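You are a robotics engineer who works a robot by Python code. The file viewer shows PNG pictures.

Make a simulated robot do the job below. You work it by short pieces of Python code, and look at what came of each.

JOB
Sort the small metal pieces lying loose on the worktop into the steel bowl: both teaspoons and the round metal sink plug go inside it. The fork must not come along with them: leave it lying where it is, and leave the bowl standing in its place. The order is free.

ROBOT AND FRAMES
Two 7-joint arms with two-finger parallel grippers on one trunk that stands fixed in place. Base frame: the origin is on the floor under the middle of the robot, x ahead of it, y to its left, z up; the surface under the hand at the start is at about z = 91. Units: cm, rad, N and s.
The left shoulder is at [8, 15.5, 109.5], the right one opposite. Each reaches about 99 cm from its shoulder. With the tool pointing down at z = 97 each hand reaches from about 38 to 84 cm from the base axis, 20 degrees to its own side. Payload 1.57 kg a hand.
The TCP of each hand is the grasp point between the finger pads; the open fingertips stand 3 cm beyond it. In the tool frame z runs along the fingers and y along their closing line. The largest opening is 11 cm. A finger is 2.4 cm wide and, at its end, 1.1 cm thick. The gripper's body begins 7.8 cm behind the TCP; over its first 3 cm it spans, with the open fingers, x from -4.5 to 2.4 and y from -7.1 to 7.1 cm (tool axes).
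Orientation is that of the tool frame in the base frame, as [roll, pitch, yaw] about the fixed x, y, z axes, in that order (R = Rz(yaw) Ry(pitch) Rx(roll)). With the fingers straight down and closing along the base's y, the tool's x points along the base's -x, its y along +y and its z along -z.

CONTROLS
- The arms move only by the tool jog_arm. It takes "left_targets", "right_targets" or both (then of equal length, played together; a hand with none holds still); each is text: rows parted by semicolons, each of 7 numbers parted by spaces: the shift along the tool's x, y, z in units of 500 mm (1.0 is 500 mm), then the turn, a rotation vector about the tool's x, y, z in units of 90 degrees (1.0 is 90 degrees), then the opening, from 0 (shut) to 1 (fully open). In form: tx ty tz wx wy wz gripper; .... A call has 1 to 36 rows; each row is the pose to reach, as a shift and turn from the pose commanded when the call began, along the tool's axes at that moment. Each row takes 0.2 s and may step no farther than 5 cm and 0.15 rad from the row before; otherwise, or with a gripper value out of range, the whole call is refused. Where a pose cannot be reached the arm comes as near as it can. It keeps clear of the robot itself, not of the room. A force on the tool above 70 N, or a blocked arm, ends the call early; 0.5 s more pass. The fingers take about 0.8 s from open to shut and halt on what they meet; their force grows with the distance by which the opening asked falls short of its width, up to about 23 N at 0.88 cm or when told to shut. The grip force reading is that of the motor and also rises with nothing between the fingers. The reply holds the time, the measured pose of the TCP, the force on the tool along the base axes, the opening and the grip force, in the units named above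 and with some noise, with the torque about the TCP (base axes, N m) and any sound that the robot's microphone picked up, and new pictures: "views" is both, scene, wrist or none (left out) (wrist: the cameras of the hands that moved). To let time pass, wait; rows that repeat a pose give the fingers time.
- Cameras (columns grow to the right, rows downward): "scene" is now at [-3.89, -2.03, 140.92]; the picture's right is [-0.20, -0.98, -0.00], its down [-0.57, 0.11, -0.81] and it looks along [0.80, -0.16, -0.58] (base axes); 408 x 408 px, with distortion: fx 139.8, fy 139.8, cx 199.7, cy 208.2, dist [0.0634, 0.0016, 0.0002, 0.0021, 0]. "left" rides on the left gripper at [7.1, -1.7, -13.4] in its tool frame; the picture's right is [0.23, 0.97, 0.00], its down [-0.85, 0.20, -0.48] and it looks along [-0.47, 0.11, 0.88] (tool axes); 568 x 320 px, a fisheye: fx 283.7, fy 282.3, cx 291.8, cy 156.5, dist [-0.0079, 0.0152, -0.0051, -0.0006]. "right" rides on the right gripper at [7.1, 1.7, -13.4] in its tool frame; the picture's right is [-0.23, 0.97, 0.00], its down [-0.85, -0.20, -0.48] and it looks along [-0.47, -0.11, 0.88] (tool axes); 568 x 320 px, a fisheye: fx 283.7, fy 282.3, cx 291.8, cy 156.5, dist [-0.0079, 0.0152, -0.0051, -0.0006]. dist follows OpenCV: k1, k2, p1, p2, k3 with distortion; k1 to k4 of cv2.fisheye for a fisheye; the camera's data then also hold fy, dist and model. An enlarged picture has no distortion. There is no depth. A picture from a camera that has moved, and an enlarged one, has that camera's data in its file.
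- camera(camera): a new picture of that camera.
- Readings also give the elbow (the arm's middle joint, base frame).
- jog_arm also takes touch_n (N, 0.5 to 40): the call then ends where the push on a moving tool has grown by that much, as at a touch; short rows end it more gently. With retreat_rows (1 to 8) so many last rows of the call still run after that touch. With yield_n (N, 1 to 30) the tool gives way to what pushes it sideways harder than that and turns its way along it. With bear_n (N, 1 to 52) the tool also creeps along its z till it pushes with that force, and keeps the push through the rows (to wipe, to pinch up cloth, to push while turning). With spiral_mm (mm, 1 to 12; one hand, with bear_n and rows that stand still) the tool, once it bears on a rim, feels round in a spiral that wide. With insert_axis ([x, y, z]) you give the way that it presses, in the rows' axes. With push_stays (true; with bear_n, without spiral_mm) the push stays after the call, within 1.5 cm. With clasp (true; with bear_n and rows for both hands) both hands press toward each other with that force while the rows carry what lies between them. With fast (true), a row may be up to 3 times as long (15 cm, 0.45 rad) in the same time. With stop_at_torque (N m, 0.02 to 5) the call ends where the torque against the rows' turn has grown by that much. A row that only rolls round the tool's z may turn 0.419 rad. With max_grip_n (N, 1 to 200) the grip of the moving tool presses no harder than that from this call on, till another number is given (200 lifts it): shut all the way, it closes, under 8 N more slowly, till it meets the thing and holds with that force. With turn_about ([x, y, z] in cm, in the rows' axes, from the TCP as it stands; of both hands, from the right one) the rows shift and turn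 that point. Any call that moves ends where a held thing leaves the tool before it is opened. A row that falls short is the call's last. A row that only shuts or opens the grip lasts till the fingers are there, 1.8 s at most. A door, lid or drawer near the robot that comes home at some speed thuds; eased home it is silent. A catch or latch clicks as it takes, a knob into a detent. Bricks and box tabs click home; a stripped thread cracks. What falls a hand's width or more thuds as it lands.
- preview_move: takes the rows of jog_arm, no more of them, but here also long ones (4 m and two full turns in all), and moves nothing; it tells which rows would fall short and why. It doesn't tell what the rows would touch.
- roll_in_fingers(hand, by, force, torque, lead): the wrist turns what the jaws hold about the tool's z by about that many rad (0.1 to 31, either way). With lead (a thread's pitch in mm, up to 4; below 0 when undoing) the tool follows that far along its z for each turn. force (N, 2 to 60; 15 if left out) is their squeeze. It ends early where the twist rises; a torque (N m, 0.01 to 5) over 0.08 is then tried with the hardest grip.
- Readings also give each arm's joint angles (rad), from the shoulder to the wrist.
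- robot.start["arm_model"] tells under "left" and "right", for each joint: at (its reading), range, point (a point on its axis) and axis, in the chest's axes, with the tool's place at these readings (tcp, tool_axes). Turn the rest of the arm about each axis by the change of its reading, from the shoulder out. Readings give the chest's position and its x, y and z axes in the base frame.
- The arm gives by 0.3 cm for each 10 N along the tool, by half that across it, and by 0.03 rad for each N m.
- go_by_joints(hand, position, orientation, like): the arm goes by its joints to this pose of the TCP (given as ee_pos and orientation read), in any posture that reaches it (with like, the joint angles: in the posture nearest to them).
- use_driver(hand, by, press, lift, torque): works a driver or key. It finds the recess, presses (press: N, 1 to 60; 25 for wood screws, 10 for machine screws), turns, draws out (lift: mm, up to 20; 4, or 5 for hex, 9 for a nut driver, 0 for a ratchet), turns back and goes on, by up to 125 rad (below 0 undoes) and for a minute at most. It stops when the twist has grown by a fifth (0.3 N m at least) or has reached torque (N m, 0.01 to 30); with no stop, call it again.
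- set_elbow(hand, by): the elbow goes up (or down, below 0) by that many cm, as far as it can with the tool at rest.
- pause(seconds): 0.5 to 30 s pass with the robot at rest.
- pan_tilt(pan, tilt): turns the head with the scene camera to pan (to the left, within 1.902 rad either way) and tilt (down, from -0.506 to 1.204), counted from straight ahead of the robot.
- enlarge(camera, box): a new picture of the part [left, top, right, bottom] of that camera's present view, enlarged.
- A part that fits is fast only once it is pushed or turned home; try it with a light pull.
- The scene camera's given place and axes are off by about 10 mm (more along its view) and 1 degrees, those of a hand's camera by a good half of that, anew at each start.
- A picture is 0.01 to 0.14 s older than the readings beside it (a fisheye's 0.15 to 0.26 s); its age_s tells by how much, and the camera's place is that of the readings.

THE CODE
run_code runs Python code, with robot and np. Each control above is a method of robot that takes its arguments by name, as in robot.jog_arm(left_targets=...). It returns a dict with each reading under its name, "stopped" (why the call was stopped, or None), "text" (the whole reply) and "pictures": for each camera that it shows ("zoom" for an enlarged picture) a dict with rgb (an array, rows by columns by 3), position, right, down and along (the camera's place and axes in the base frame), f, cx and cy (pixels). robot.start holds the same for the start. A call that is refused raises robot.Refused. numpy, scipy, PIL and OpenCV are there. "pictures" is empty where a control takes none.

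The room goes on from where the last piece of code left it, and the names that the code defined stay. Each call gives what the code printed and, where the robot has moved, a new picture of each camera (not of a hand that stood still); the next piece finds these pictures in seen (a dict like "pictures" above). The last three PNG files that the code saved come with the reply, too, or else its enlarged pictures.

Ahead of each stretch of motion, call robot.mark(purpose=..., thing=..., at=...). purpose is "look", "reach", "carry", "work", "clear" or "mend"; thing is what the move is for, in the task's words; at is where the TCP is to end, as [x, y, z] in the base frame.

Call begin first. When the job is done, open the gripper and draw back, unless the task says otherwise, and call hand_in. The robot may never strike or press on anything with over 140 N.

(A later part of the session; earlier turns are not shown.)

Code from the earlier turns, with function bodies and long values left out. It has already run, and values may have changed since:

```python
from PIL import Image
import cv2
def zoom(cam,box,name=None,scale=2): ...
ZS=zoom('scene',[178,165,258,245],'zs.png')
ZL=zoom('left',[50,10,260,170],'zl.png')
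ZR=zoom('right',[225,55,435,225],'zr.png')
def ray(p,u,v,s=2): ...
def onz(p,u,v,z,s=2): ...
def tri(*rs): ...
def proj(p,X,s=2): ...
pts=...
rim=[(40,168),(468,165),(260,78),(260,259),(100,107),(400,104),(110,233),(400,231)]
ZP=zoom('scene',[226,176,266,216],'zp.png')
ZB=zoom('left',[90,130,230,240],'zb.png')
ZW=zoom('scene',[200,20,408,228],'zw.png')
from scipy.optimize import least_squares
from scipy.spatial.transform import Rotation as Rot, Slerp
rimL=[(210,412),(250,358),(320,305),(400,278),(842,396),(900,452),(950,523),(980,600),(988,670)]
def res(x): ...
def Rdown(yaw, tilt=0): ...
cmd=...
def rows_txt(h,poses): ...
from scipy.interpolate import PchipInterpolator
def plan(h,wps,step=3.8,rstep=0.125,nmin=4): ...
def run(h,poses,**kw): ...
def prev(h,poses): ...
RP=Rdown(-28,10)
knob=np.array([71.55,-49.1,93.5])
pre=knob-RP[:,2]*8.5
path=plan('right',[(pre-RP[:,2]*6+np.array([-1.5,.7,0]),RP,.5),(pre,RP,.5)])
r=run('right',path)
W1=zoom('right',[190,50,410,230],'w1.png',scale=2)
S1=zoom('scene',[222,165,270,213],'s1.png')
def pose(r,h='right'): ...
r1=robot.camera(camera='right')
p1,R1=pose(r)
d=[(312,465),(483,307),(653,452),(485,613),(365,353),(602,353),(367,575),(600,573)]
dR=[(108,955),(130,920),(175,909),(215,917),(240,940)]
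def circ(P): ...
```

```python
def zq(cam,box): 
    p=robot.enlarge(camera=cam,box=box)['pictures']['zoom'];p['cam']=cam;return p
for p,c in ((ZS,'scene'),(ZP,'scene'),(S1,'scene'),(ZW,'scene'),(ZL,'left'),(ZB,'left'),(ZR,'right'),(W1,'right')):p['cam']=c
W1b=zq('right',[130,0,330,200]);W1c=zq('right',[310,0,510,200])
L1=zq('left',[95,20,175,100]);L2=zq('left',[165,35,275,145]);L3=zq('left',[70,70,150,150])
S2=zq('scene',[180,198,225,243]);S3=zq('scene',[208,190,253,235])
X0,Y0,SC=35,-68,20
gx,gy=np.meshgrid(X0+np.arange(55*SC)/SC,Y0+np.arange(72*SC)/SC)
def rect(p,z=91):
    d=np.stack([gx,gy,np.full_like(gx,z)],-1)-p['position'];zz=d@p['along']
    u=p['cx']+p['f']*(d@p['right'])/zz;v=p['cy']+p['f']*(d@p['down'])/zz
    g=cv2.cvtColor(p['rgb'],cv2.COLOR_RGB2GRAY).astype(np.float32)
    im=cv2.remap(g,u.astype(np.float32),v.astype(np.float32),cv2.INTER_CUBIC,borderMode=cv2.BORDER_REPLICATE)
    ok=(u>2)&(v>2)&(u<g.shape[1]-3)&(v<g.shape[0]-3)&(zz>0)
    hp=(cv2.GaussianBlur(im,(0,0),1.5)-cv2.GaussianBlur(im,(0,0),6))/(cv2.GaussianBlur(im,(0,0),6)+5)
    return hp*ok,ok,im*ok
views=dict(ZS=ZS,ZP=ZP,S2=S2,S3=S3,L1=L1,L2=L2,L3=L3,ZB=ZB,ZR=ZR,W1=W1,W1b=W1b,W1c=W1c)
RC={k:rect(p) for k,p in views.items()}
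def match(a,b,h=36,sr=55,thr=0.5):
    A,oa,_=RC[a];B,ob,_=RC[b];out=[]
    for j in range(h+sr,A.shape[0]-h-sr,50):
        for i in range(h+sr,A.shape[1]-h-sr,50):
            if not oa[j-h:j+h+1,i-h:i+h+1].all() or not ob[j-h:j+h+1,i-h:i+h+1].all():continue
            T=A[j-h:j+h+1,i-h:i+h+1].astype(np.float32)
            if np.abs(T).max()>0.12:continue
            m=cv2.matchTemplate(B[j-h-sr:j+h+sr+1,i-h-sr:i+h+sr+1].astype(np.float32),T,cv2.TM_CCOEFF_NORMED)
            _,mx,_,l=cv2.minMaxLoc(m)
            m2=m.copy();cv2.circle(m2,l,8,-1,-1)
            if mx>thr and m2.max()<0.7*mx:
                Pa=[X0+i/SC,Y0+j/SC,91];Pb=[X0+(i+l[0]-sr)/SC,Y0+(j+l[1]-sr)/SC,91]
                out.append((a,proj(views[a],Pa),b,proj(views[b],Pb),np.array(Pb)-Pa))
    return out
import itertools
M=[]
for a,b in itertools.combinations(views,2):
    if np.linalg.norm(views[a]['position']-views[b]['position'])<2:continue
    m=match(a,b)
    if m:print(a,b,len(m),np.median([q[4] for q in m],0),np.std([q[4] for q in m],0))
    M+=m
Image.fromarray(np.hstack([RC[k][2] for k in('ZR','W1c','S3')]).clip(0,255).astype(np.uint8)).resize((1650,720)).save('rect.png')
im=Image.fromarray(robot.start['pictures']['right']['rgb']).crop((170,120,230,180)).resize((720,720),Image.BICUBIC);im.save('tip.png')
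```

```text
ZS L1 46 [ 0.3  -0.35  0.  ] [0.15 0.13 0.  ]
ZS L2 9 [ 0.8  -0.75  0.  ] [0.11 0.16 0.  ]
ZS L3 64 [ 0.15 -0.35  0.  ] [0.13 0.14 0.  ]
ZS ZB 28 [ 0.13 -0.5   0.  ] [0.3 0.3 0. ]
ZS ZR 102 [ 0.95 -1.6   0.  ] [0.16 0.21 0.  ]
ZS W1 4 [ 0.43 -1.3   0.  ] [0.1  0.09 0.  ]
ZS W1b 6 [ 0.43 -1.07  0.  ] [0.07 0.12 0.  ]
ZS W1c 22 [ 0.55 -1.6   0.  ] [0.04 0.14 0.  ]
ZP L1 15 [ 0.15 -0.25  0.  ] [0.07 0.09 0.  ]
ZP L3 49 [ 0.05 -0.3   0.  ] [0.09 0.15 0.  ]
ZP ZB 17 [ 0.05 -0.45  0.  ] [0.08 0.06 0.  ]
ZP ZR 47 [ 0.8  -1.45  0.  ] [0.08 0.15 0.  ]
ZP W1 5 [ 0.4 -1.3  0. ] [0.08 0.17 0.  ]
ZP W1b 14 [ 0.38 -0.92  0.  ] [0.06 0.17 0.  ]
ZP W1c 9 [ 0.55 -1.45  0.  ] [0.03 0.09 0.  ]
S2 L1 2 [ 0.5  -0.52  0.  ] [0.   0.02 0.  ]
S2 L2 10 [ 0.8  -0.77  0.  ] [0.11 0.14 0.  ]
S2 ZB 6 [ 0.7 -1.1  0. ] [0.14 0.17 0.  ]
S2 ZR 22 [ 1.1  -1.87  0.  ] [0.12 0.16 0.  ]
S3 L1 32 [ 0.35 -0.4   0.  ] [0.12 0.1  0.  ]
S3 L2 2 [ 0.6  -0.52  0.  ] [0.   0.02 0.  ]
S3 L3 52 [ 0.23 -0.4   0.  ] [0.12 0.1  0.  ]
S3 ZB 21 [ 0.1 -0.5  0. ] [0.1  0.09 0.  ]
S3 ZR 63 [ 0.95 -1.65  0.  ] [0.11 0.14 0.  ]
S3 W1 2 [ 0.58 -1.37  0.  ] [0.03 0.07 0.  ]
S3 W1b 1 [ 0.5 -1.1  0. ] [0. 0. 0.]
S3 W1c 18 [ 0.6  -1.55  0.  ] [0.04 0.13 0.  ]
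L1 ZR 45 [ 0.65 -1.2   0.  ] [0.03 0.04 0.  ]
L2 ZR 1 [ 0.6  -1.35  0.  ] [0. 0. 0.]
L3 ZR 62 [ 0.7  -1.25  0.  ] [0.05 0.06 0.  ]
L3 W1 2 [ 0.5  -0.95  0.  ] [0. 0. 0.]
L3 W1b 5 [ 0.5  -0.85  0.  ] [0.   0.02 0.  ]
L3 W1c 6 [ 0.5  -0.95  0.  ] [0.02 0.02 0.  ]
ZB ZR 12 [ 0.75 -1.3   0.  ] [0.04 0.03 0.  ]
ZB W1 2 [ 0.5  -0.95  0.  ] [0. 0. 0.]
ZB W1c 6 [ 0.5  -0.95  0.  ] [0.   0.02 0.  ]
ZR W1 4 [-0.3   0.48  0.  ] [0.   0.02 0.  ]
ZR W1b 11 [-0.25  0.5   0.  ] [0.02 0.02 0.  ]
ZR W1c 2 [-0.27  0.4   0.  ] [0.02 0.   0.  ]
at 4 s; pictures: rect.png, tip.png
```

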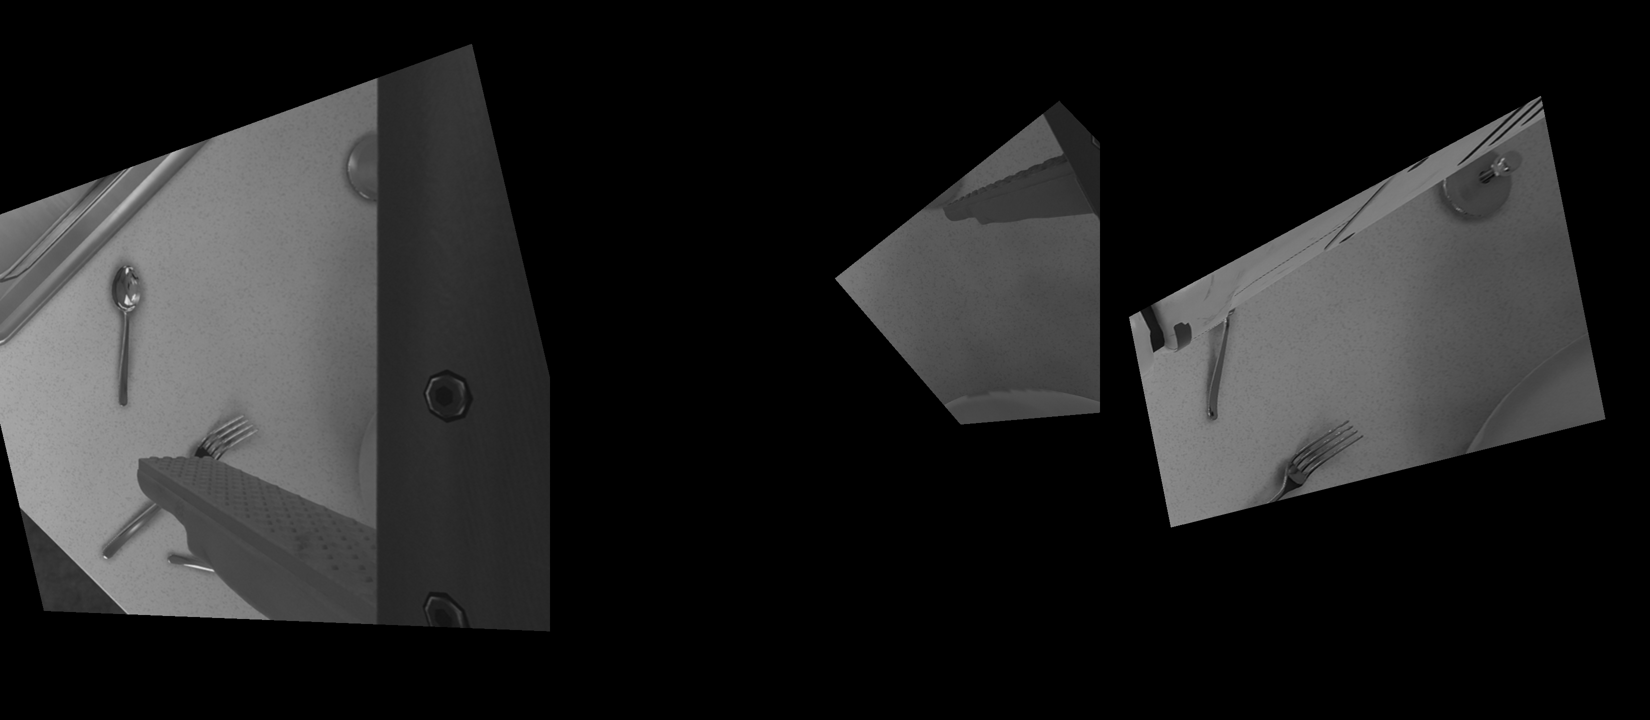

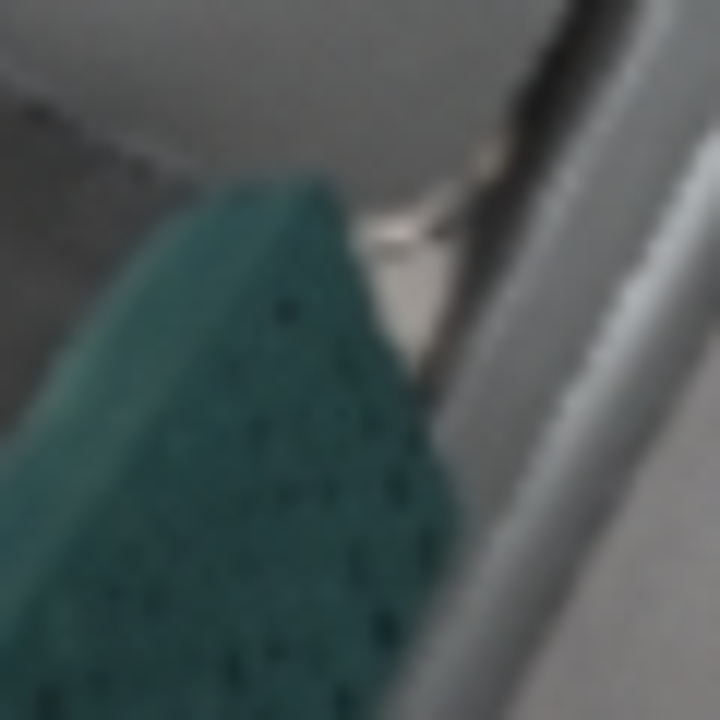

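```python
IDX={'scene':0,'left':6,'right':12}
def cor(p,x=None):
    x=CAL if x is None else x
    i=IDX[p['cam']];C=np.c_[p['right'],p['down'],p['along']]
    C2=C@Rot.from_rotvec(x[i+3:i+6]).as_matrix()
    q=dict(p);q['position']=p['position']+C@x[i:i+3];q['right'],q['down'],q['along']=C2.T
    return q
p0,R0=pose(robot.start);pl,Rl=pose(robot.start,'left')
sp=robot.start['pictures']['right']
K=np.array([[sp['f'],0,sp['cx']],[0,sp['fy'],sp['cy']],[0,0,1]])
n=cv2.fisheye.undistortPoints(np.array([[[170+327/12-.5,120+176/12-.5]]]),K,sp['dist'])[0,0]
uvL=(np.array([ZR['cx'],ZR['cy']])+ZR['f']*n+.5)*2-.5
FT=[(W1,p1,R1,1,-2.8,(250,512)),(W1,p1,R1,1,2.8,(675,417)),(W1,p1,R1,-1,-2.8,(300,660)),(ZR,p0,R0,1,5.5,(718,365)),(ZR,p0,R0,1,-5.5,uvL),(ZL,pl,Rl,1,-5.5,(955,708)),(S1,p1,R1,1,2.8,(349,390)),(ZW,p0,R0,1,5.5,(268,520)),(ZW,p0,R0,1,-5.5,(398,511))]
G={}
for a,ua,b,ub,_ in M:G.setdefault((a,b),[]).append(np.r_[ua,ub])
def onzv(p,U,z):
    U=(U+.5)/2-.5
    d=p['along']+np.outer((U[:,0]-p['cx'])/p['f'],p['right'])+np.outer((U[:,1]-p['cy'])/p['f'],p['down'])
    return p['position']+d*((z-p['position'][2])/d[:,2])[:,None]
ZPRI=(91,0.5)
def resid(x,show=False):
    r=[]
    for (a,b),U in G.items():
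        U=np.array(U);e=(onzv(cor(views[a],x),U[:,:2],x[18])-onzv(cor(views[b],x),U[:,2:],x[18]))[:,:2]
        r+=list(e.ravel()/0.06/max(1,np.sqrt(len(U)/6)))
    if show:print('plane rms',np.std(r))
    for p,t,R,sx,y,uv in FT:
        e=proj(cor(p,x),t+R@np.array([sx*x[19],y+np.sign(y)*x[20],3.]))-uv
        if show:print(e)
        r+=list(e/4)
    r+=list(x[0:3]/1.0)+list(x[3:6]/.017)+list(x[6:9]/.5)+list(x[9:12]/.009)+list(x[12:15]/.5)+list(x[15:18]/.009)+[(x[18]-ZPRI[0])/ZPRI[1],(x[19]-1.15)/.1,x[20]/.1]
    return np.array(r)
x0=np.zeros(21);x0[18]=91;x0[19]=1.15
s=least_squares(resid,x0,loss='soft_l1');CAL=s.x;resid(CAL,True)
print(np.round(CAL*np.r_[([1]*3+[57.3]*3)*3,1,1,1],2));print(np.sqrt(np.diag(np.linalg.inv(s.jac.T@s.jac))))
for k,v in pts.items():
    print(k,*tri(*[ray(cor(p),*q) for p,q in zip([ZS,ZL,ZR],v)]))
print('top',tri(ray(cor(W1),487,536),ray(cor(ZP),419,345),ray(cor(ZL),339,822)))
print('disc',tri(ray(cor(W1),485,485),ray(cor(ZP),412,390)))
def res(x):
    r=[np.linalg.norm(onz(cor(ZS),*q,x[2])[:2]-x[:2])-x[3] for q in rim]
    r+=[np.linalg.norm(onz(cor(ZB),*q,x[2])[:2]-x[:2])-x[3] for q in rimL]
    return r
s=least_squares(res,[75,-19,104,12.8]);print(s.x,s.fun)
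```

```text
plane rms 0.17516606650032038
[-0.79  1.23]
[-0.6   1.73]
[1.34 0.52]
[0.29 0.95]
[-0.62  0.88]
[ 5.48 -1.88]
[-0.97  2.72]
[0.55 2.63]
[8.7  2.06]
[ 0.5   0.03  2.74  0.77  0.37  0.6  -0.18 -0.15  0.45 -0.52 -0.45 -0.41
  0.41  0.32 -0.21  0.24  0.37 -0.04 91.25  1.16  0.12]
[0.1  0.09 0.18 0.   0.   0.   0.09 0.09 0.18 0.   0.   0.   0.03 0.04
 0.15 0.   0.   0.   0.13 0.03 0.04]
A_end [ 47.34 -26.66  91.5 ] [0.07, 0.07, 0.03]
A_tip [ 47.31 -40.62  92.14] [0.1, 0.01, 0.1]
A_neck [ 47.36 -35.88  92.51] [0.12, 0.14, 0.05]
F_end [ 45.42 -11.73  91.7 ] [0.04, 0.03, 0.04]
F_t1 [ 58.39 -25.9   93.23] [0.08, 0.1, 0.03]
F_t4 [ 59.7  -24.49  93.27] [0.06, 0.07, 0.02]
B_end [ 51.85 -11.41  91.53] [0.04, 0.04, 0.04]
B_tip [65.32 -8.88 92.32] [0.05, 0.05]
B_neck [61.11 -9.81 92.17] [0.1, 0.1]
P_top [ 72.7  -50.04  93.79] [0.03, 0.03]
P_c [ 72.71 -50.12  91.68] [0.02, 0.02]
top (array([ 72.97, -50.26,  93.67]), [0.11, 0.08, 0.18])
disc (array([ 72.97, -50.27,  92.06]), [0.03, 0.03])
[ 77.81 -21.36 103.38  12.98] [-0.03  0.02  0.27  0.31 -0.13 -0.05 -0.02 -0.16 -0.04 -0.1  -0.03 -0.01
  0.09  0.06 -0.   -0.08 -0.11]
at 4 s; pictures: none, as the robot has not moved
```

```python
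cmd['right']['p'],cmd['right']['R']=pose(r)
knob=np.array([72.88,-50.2,93.4])
gp=knob-RP[:,2]*2.1
robot.mark(purpose='reach',thing='round metal sink plug',at=list(gp))
path=plan('right',[(gp-RP[:,2]*2.5,RP,.42),(gp,RP,.4)],step=2.5)
r=run('right',path)
W2=zoom('right',[210,50,370,210],'w2.png',scale=1.5);W2['cam']='right'
```

```text
time: 5.7
right_ee_pos: [72.7, -50.34, 95.38]
right_orientation: [-3.139, 0.17, 2.648]
right_contact_force: [-0.1, 0.0, -0.2]
right_torque: [0.0, 0.0, 0.0]
right_width: 4.49
right_finger_force: 0.0
right_joint angles: [0.44, 0.916, -0.065, 0.929, -0.11, 1.051, 0.052]
right_elbow: [37.76, -32.82, 127.93]
right joints allow a turn about the tool's z of: [3.316, -3.316]
stopped None cmd [ 72.56 -50.03  95.47]
w2.png {'position': array([ 65.4 , -44.43, 107.37]), 'right': array([0.66, 0.75, 0.04]), 'down': array([ 0.58, -0.54,  0.62]), 'along': array([ 0.48, -0.39, -0.79]), 'f': 930.6, 'cx': 290.6, 'cy': 382.1, 'age_s': 0.239, 'rgb': (568, 568, 3)}
at 6 s; pictures: scene, right, w2.png
```

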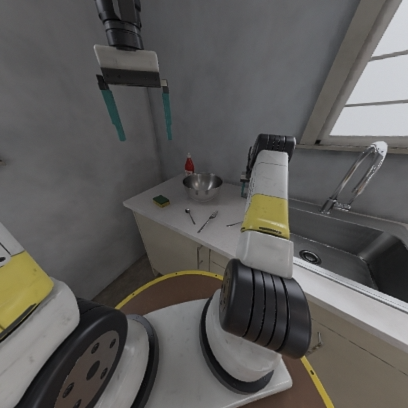

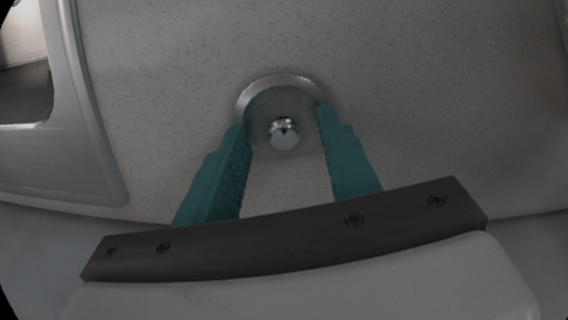

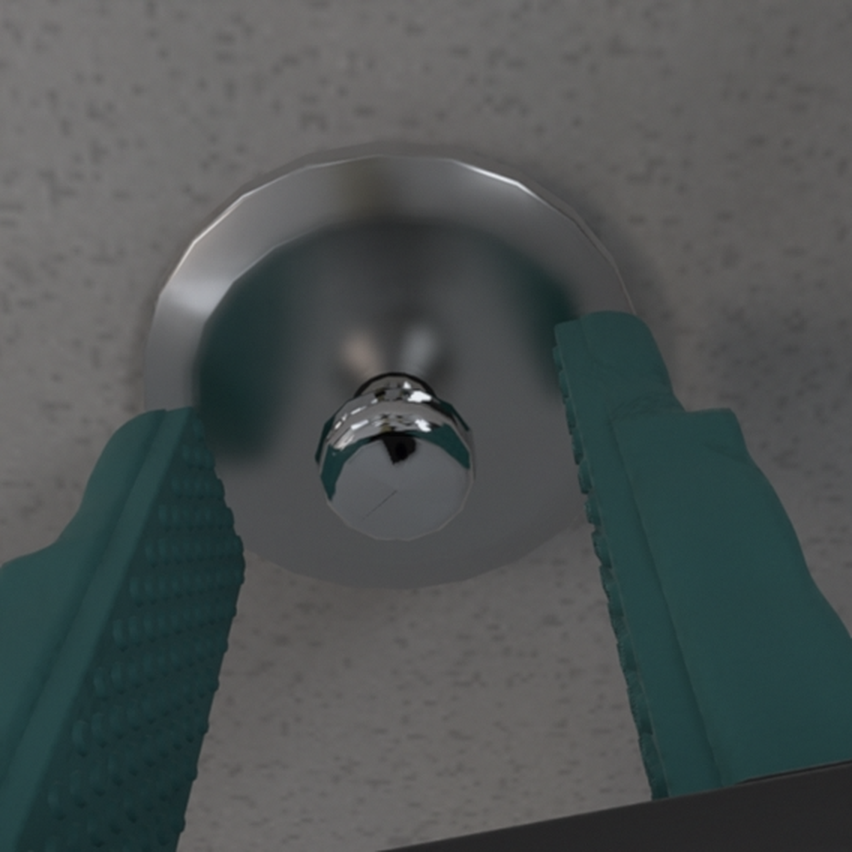

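```python
p2,R2=pose(r)
X=onz(cor(W2),398,487,93.7,s=1.5);print(X,R2.T@(X-p2))
cmd['right']['p']=p2+np.array([.1,0,-.03]);cmd['right']['R']=RP
robot.mark(purpose='reach',thing='round metal sink plug',at=list(p2))
c=cmd['right']
r=run('right',[(c['p'],c['R'],0.0)])
```

```text
[ 73.06 -50.46  93.7 ] [-0.08  0.07  1.72]
time: 6.8
right_ee_pos: [72.72, -50.29, 95.4]
right_orientation: [-3.14, 0.177, 2.648]
right_contact_force: [-1.1, -0.6, 0.7]
right_mean force: [0.1, 0.04, -0.21]
right_torque: [-0.03, 0.04, 0.02]
right_width: 1.9
right_finger_force: 22.7
right_joint angles: [0.44, 0.913, -0.063, 0.937, -0.108, 1.04, 0.052]
right_elbow: [38.06, -33.01, 128.25]
right joints allow a turn about the tool's z of: [3.316, -3.316]
stopped None cmd [ 72.8  -50.34  95.35]
at 7 s; pictures: scene, right
```

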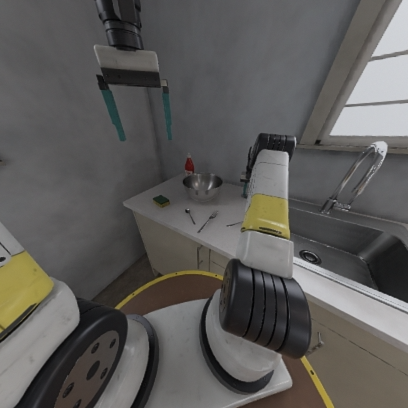

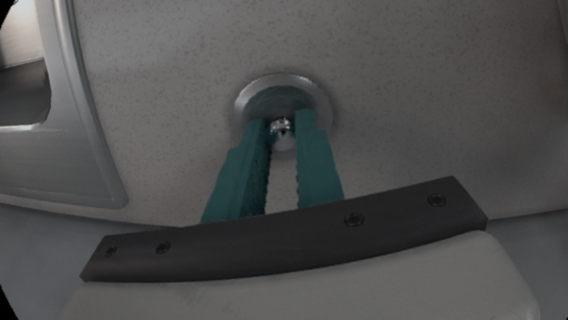

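```python
BC=np.array([77.8,-21.4])
RB=Rdown(-8,10)
path=plan('right',[([72.2,-49.6,102],RP,0),([72.2,-45,109],Rdown(-25,11),0),([74,-36,111],Rdown(-18,12),0),([76,-26,110.5],Rdown(-11,12),0),([77.2,-21.6,105],RB,0),([77.5,-21.35,97.3],RB,0)],step=3.3)
t=robot.preview_move(right_targets=rows_txt('right',path))['text'];print(len(path),t)
if 'every row is in reach' in t:
    robot.mark(purpose='carry',thing='round metal sink plug',at=[77.5,-21.35,95.7])
    r=run('right',path)
    W3=zoom('right',[160,10,420,230],'w3.png',scale=1.5);W3['cam']='right'
    S4=zoom('scene',[170,140,250,220],'s4.png')
```

```text
18 every row is in reach
time: 11.6
right_ee_pos: [77.48, -21.11, 97.08]
right_orientation: [-3.139, 0.172, 3.0]
right_contact_force: [-0.3, -0.4, -0.6]
right_torque: [0.07, 0.0, 0.01]
right_width: 1.9
right_finger_force: 22.7
right_joint angles: [0.052, 0.838, 0.012, 1.162, -0.225, 0.965, 0.194]
right_elbow: [39.55, -20.98, 132.34]
right joints allow a turn about the tool's z of: [3.142, -3.491]
stopped None cmd [ 77.5  -21.35  97.3 ]
w3.png {'position': array([ 68.45, -18.2 , 109.08]), 'right': array([0.36, 0.93, 0.04]), 'down': array([ 0.72, -0.3 ,  0.62]), 'along': array([ 0.59, -0.2 , -0.78]), 'f': 516.7, 'cx': 288.4, 'cy': 370.3, 'age_s': 0.231, 'rgb': (568, 568, 3)}
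s4.png {'position': array([ -3.72,  -2.01, 140.92]), 'right': array([-0.2 , -0.98,  0.  ]), 'down': array([-0.57,  0.11, -0.81]), 'along': array([ 0.8 , -0.16, -0.58]), 'f': 718.5, 'cx': 152.2, 'cy': 346.2, 'age_s': 0.056, 'rgb': (408, 408, 3)}
at 12 s; pictures: scene, right, w3.png, s4.png
```

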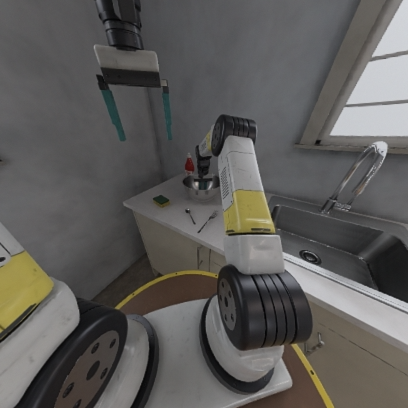

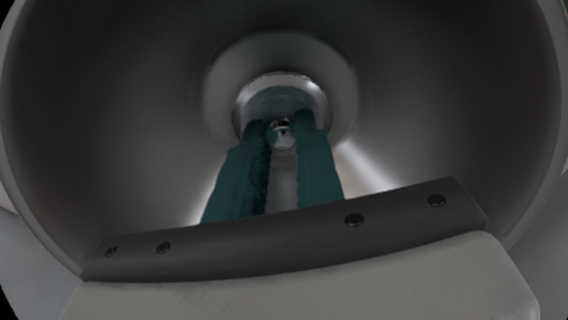

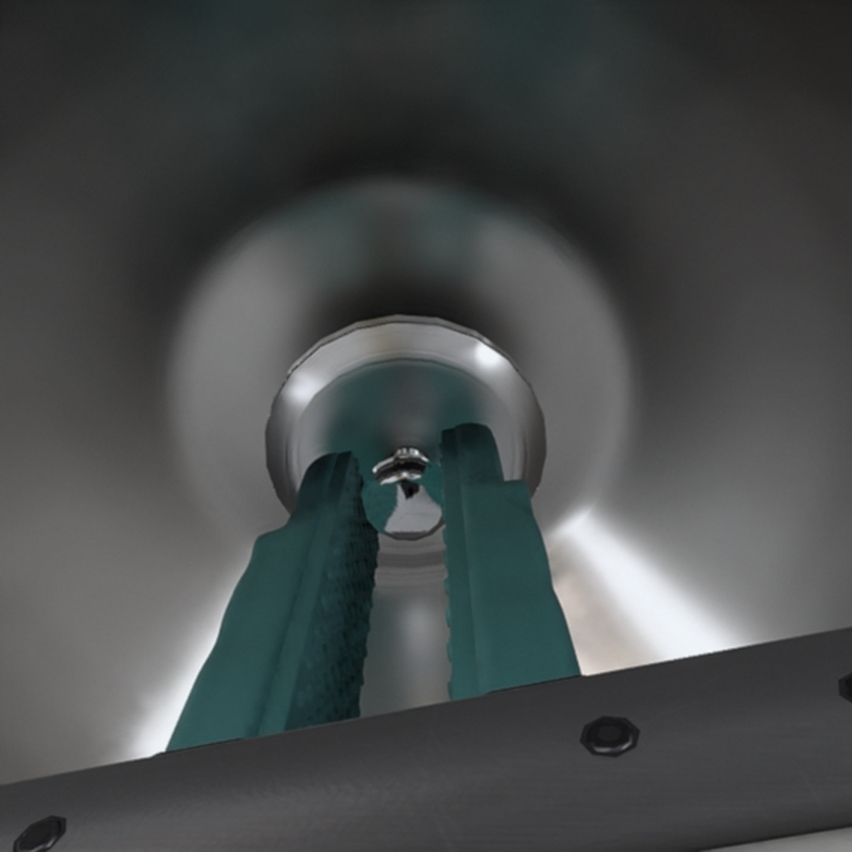

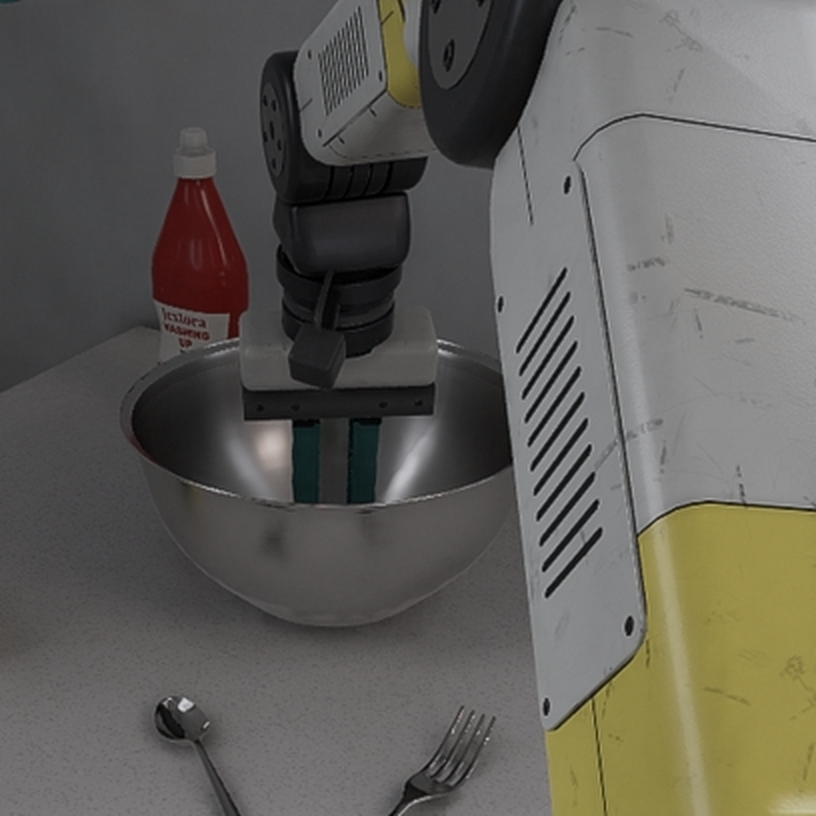

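```python
print('bottom',circ([onz(cor(W3),*q,91.5,s=1.5) for q in [(168,390),(400,175),(634,390),(230,235),(570,240),(590,510),(215,520)]]))
c=cmd['right'];c['p']=np.array([77.5,-21.2,97.15])
robot.mark(purpose='carry',thing='round metal sink plug',at=[77.5,-21.2,95.6])
r=run('right',[(c['p']-np.array([0,0,d]),c['R'],0) for d in (.4,.8,1.1,1.3,1.5,1.65,1.8)],touch_n=2.5)
```

```text
bottom (array([ 77.81, -21.4 ]), np.float64(5.992217699889982))
time: 13.5
right_ee_pos: [77.44, -21.36, 95.66]
right_orientation: [-3.134, 0.175, 3.0]
right_contact_force: [0.0, -1.2, 1.2]
right_torque: [0.06, 0.0, 0.0]
right_width: 1.9
right_finger_force: 22.6
right_joint angles: [0.052, 0.853, 0.007, 1.171, -0.23, 0.942, 0.197]
right_elbow: [40.34, -20.89, 131.75]
right joints allow a turn about the tool's z of: [3.142, -3.491]
stopped in row 7 (right hand): the force on the tool changed by as much as was asked; the commanded pose now lies on the row's line, as far along as the tool got
stopped stopped in row 7 (right hand): the force on the tool changed by as much as was asked; the commanded pose now lies on the row's line, as far along as the tool got cmd [ 77.44 -21.36  95.66]
at 14 s; pictures: scene, right
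```

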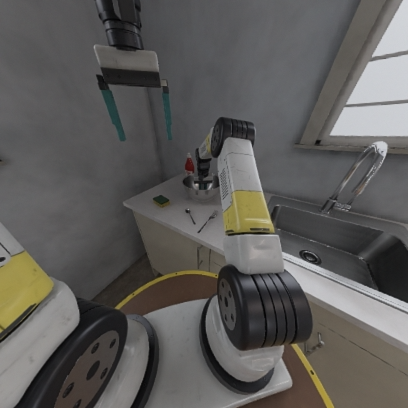

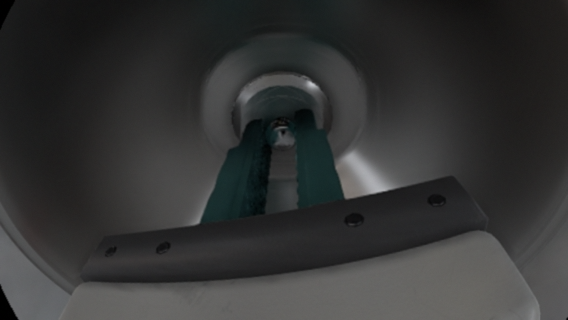

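```python
c=cmd['right'];c['R']=RB
RA=Rdown(-90,0)
gA=np.array([47.35,-33.2,94.45])
c['g']=.36
path=plan('right',[([76.3,-21.3,104],RB,.36),([72,-22.8,109.5],Rdown(-20,9),.36),([62,-27,109.5],Rdown(-50,5),.36),([51,-31.8,105],Rdown(-82,1),.36),(gA+[0,0,4.5],RA,.36)],step=3.6)
t=robot.preview_move(right_targets=rows_txt('right',path))['text'];print(len(path),t)
if 'every row is in reach' in t:
    robot.mark(purpose='clear',thing='round metal sink plug',at=list(c['p']))
    r=run('right',[(c['p'],c['R'],.36)])
    robot.mark(purpose='reach',thing='teaspoon (right one)',at=list(gA))
    r=run('right',path)
    W4=zoom('right',[170,0,390,220],'w4.png',scale=2);W4['cam']='right'
```

```text
18 every row is in reach
time: 14.3
right_ee_pos: [77.46, -21.37, 95.67]
right_orientation: [-3.134, 0.174, 3.0]
right_contact_force: [0.2, -0.9, 0.0]
right_mean force: [0.15, 0.02, 0.04]
right_torque: [0.0, 0.0, -0.03]
right_width: 3.97
right_finger_force: 0.0
right_joint angles: [0.054, 0.855, 0.007, 1.169, -0.23, 0.946, 0.195]
right_elbow: [40.01, -20.69, 131.79]
right joints allow a turn about the tool's z of: [3.142, -3.491]
stopped None cmd [ 77.44 -21.36  95.66]
time: 18.3
right_ee_pos: [47.32, -32.9, 99.14]
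right_orientation: [-3.139, 0.007, 1.569]
right_contact_force: [-1.1, -0.4, 0.2]
right_torque: [-0.02, 0.03, 0.01]
right_width: 3.97
right_finger_force: 0.1
right_joint angles: [0.042, 0.264, -0.367, 2.058, -0.089, 0.775, 1.241]
right_elbow: [21.73, -23.33, 145.6]
right joints allow a turn about the tool's z of: [2.618, -4.538]
stopped None cmd [ 47.35 -33.2   98.95]
w4.png {'position': array([ 49.1 , -25.73, 112.4 ]), 'right': array([ 0.97, -0.23, -0.  ]), 'down': array([-0.2 , -0.85,  0.49]), 'along': array([-0.11, -0.47, -0.87]), 'f': 615.2, 'cx': 318.0, 'cy': 414.0, 'age_s': 0.244, 'rgb': (568, 568, 3)}
at 18 s; pictures: scene, right, w4.png
```

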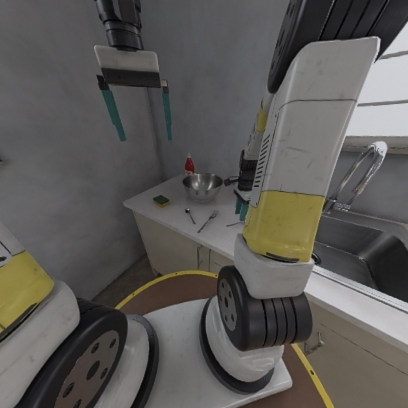

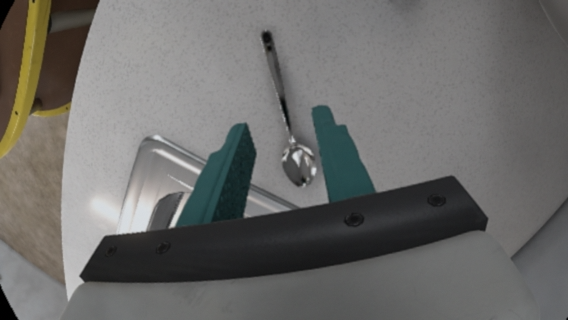

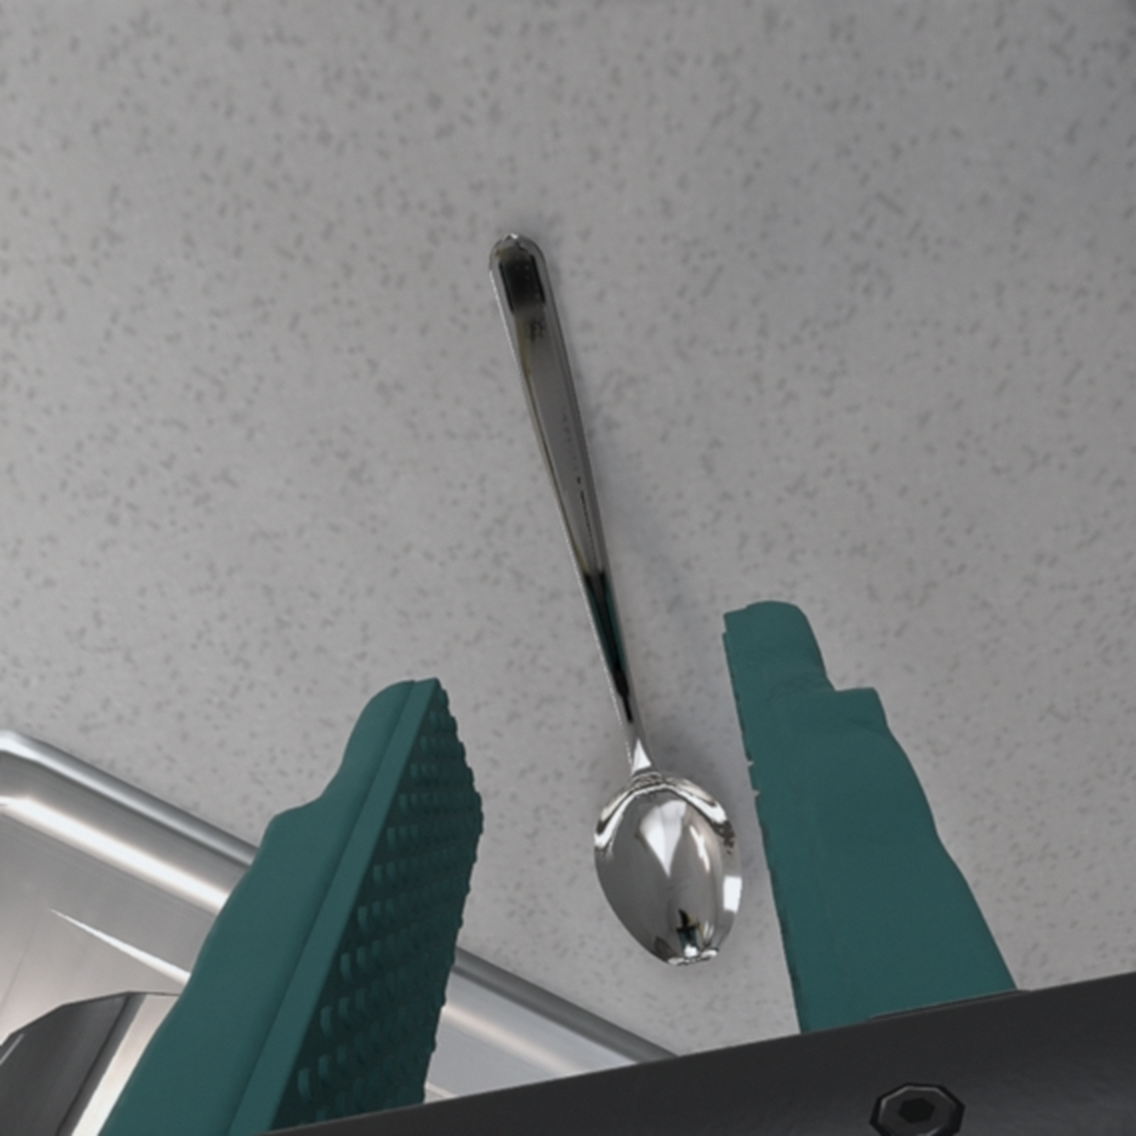

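```python
e=onz(cor(W4),512,234,91.5);n=onz(cor(W4),642,770,92.45);tp=onz(cor(W4),695,964,92.15);print(e,n,tp)
pm,Rm=pose(r)
gx_=np.interp(-33,[n[1],e[1]],[n[0],e[0]]);print(gx_)
c=cmd['right'];c['p']=(c['p']+pm)/2
if abs(gx_-47.35)<.6:
    robot.mark(purpose='reach',thing='teaspoon (right one)',at=[gx_,-33.0,94.35])
    zs=[98.5,98,97.5,97,96.5,96,95.5,95.1,94.8,94.55,94.35,94.2,94.05,93.9]
    ps=[([c['p'][0]+(gx_-c['p'][0])*min(1,(i+1)/5),-33.0,z],RA,.36-.08*min(1,(i+1)/5)) for i,z in enumerate(zs)]
    ps.append(([gx_,-33.0,94.02],RA,.28))
    r=run('right',ps,touch_n=2.5,retreat_rows=1)
    W5=zoom('right',[170,0,390,220],'w5.png',scale=1.5);W5['cam']='right'
```

```text
[ 47.42 -26.67  91.5 ] [ 47.4  -35.71  92.45] [ 47.44 -40.38  92.15]
47.409445600486976
time: 21.7
right_ee_pos: [47.44, -32.87, 94.11]
right_orientation: [-3.139, 0.007, 1.569]
right_contact_force: [0.5, -0.7, 0.0]
right_torque: [-0.01, 0.01, 0.04]
right_width: 3.02
right_finger_force: 0.0
right_joint angles: [0.077, 0.356, -0.356, 2.096, -0.052, 0.644, 1.206]
right_elbow: [24.8, -23.7, 144.12]
right joints allow a turn about the tool's z of: [2.618, -5.236]
stopped None cmd [ 47.41 -33.    94.02]
w5.png {'position': array([ 49.07, -25.66, 107.53]), 'right': array([ 0.97, -0.23, -0.  ]), 'down': array([-0.2 , -0.85,  0.48]), 'along': array([-0.11, -0.47, -0.87]), 'f': 615.2, 'cx': 318.0, 'cy': 414.0, 'age_s': 0.245, 'rgb': (568, 568, 3)}
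at 22 s; pictures: scene, right, w5.png
```

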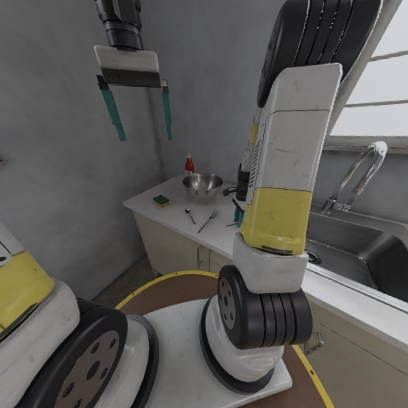

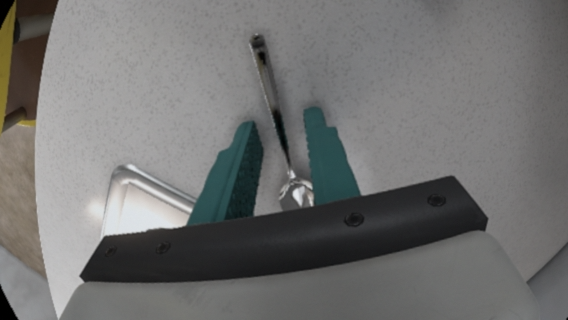

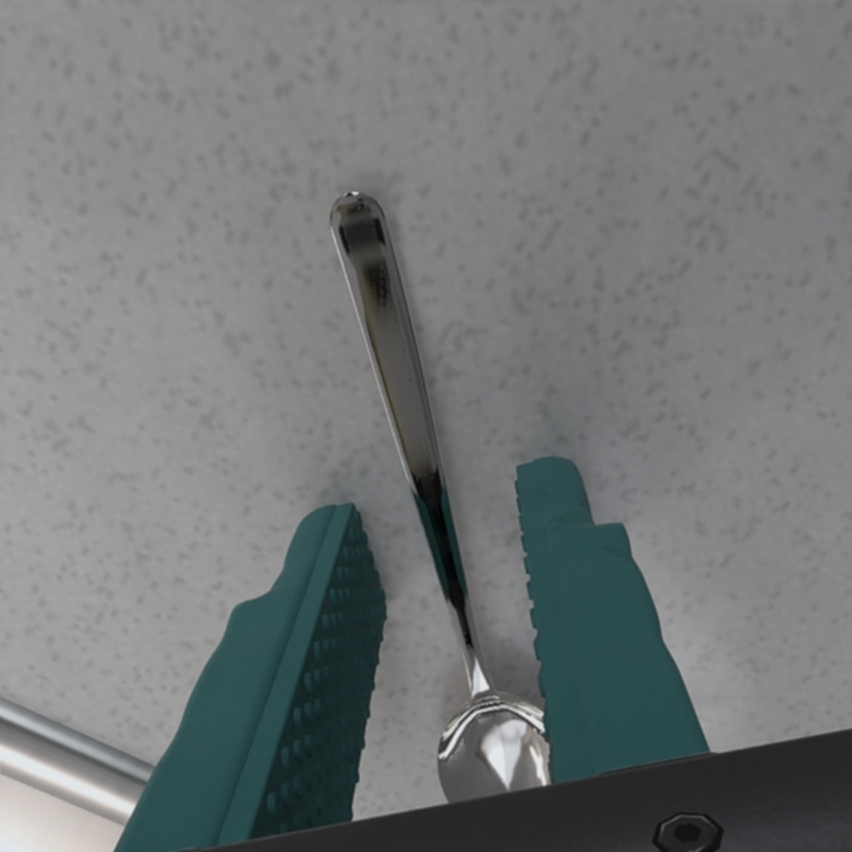

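```python
p5,R5=pose(r)
views['W4']=W4;views['W5']=W5
for k in('W4','W5'):RC[k]=rect(views[k])
for a in('W4','W5'):
    for b in('ZR','L1','ZS','S2')+(('W5',) if a=='W4' else ()):
        m=match(a,b)
        if m:
            T=np.array([tri(ray(cor(views[a]),*q[1]),ray(cor(views[b]),*q[3]))[0] for q in m]);print(a,b,len(m),np.median(T[:,2]),T[:,2].std())
            G[(a,b)]=[np.r_[q[1],q[3]] for q in m]
s=least_squares(resid,CAL,loss='soft_l1');print(np.round(s.x*np.r_[([1]*3+[57.3]*3)*3,1,1,1],2));CAL=s.x
print('neck',tri(ray(cor(W5),484,692,1.5),ray(cor(ZS),672,576),ray(cor(ZL),540,443)))
print('end',tri(ray(cor(W5),352,192,1.5),ray(cor(ZS),495,619),ray(cor(ZL),726,484)))
for q in[(540,612),(580,601),(620,588),(650,579)]:
    o,d=ray(cor(ZS),*q);print(o+d*(47.4-o[0])/d[0])
```

```text
W4 ZR 8 91.09284622401161 0.1459850874288508
W4 L1 7 91.3545273850354 0.16639240428141014
W4 ZS 6 91.17287054147911 0.08374390256804318
W4 W5 3 89.9349802582744 0.9028844454497575
W5 ZR 3 91.0367308822615 0.08092138922099922
W5 L1 3 91.74513207563918 0.13037840897939454
W5 ZS 3 91.38843663839961 0.012588431244730703
[ 0.41  0.1   2.64  0.79  0.37  0.6  -0.07 -0.14  0.41 -0.55 -0.43 -0.42
  0.46  0.36 -0.23  0.28  0.35 -0.05 91.17  1.14  0.11]
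neck (array([ 47.38, -35.81,  92.46]), [0.01, 0.13, 0.13])
end (array([ 47.32, -26.58,  91.45]), [0.01, 0.07, 0.06])
[ 47.4  -29.05  91.41]
[ 47.4  -31.12  91.75]
[ 47.4  -33.18  92.22]
[ 47.4  -34.74  92.53]
at 22 s; pictures: none, as the robot has not moved
```

```python
c=cmd['right']
r=run('right',[(c['p'],c['R'],0.0)])
W6=zoom('right',[170,0,390,220],'w6.png',scale=1.5);W6['cam']='right'
```

```text
time: 22.5
right_ee_pos: [47.45, -32.9, 94.14]
right_orientation: [-3.138, 0.007, 1.569]
right_contact_force: [-0.1, -0.5, -0.5]
right_mean force: [-0.17, -0.06, 0.38]
right_torque: [-0.01, 0.01, 0.01]
right_width: 0.55
right_finger_force: 22.8
right_joint angles: [0.079, 0.356, -0.356, 2.094, -0.052, 0.646, 1.206]
right_elbow: [24.8, -23.7, 144.12]
right joints allow a turn about the tool's z of: [2.618, -5.236]
stopped None cmd [ 47.41 -33.    94.02]
w6.png {'position': array([ 49.09, -25.7 , 107.56]), 'right': array([ 0.97, -0.23, -0.  ]), 'down': array([-0.2 , -0.85,  0.48]), 'along': array([-0.11, -0.47, -0.88]), 'f': 615.2, 'cx': 318.0, 'cy': 414.0, 'age_s': 0.215, 'rgb': (568, 568, 3)}
at 23 s; pictures: scene, right, w6.png
```

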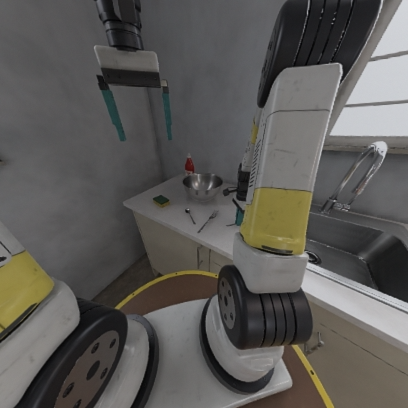

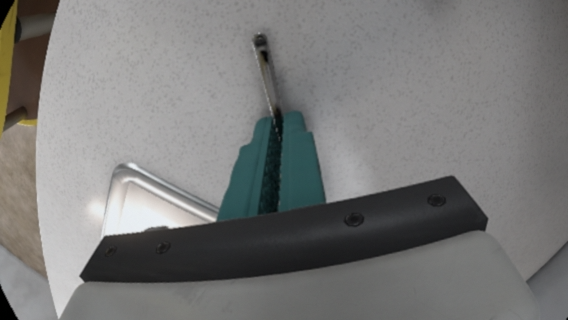

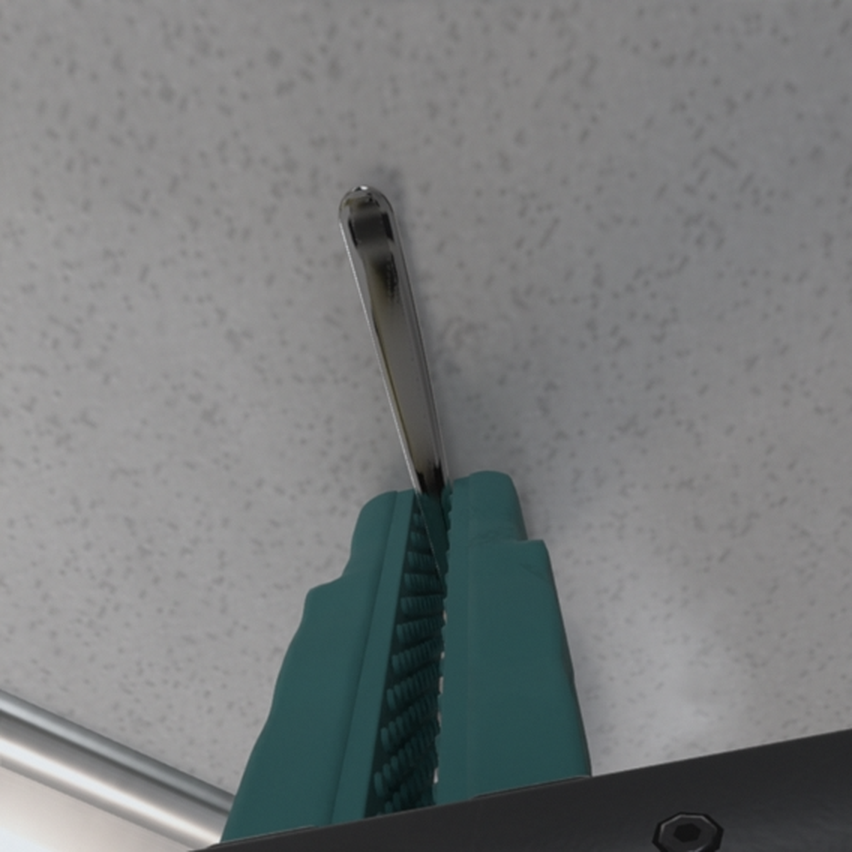

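```python
def hd(y):return np.array([np.cos(np.radians(y)),np.sin(np.radians(y))]),np.array([-np.sin(np.radians(y)),np.cos(np.radians(y))])
f,l=hd(-15)
R_=Rdown(-15,3)
tgt=BC-3.6*l-0.8*f
path=plan('right',[([48.2,-32.8,99],Rdown(-88,0),0),([54,-31,107.5],Rdown(-68,3),0),([64,-27.5,110.5],Rdown(-40,8),0),([73.5,-24.8,110],Rdown(-20,10),0),([*(tgt+[-.3,.5]),104.5],Rdown(-15,7),0),([*tgt,98.3],R_,0)],step=3.3)
t=robot.preview_move(right_targets=rows_txt('right',path))['text'];print(len(path),t,tgt)
if 'every row is in reach' in t:
    robot.mark(purpose='carry',thing='teaspoon (right one)',at=[*tgt,96])
    r=run('right',path)
    W7=zoom('right',[160,0,420,220],'w7.png',scale=1.5);W7['cam']='right'
    S5=zoom('scene',[170,140,250,220],'s5.png')
```

```text
18 every row is in reach [ 76.1  -24.67]
time: 26.6
right_ee_pos: [76.32, -24.81, 98.42]
right_orientation: [-3.137, 0.055, 2.876]
right_contact_force: [0.1, -0.5, 0.6]
right_torque: [0.01, 0.0, -0.02]
right_width: 0.55
right_finger_force: 22.8
right_joint angles: [0.077, 0.883, -0.042, 1.007, -0.152, 1.182, 0.211]
right_elbow: [40.39, -21.47, 130.52]
right joints allow a turn about the tool's z of: [3.142, -3.491]
stopped None cmd [ 76.1  -24.67  98.3 ]
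w7.png {'position': array([ 69.17, -21.14, 111.44]), 'right': array([0.47, 0.88, 0.01]), 'down': array([ 0.75, -0.41,  0.53]), 'along': array([ 0.47, -0.24, -0.85]), 'f': 508.4, 'cx': 288.5, 'cy': 393.1, 'age_s': 0.229, 'rgb': (568, 568, 3)}
s5.png {'position': array([ -3.71,  -2.01, 140.92]), 'right': array([-0.2 , -0.98,  0.  ]), 'down': array([-0.57,  0.11, -0.81]), 'along': array([ 0.8 , -0.16, -0.58]), 'f': 718.5, 'cx': 152.2, 'cy': 346.2, 'age_s': 0.054, 'rgb': (408, 408, 3)}
at 27 s; pictures: scene, right, w7.png, s5.png
```

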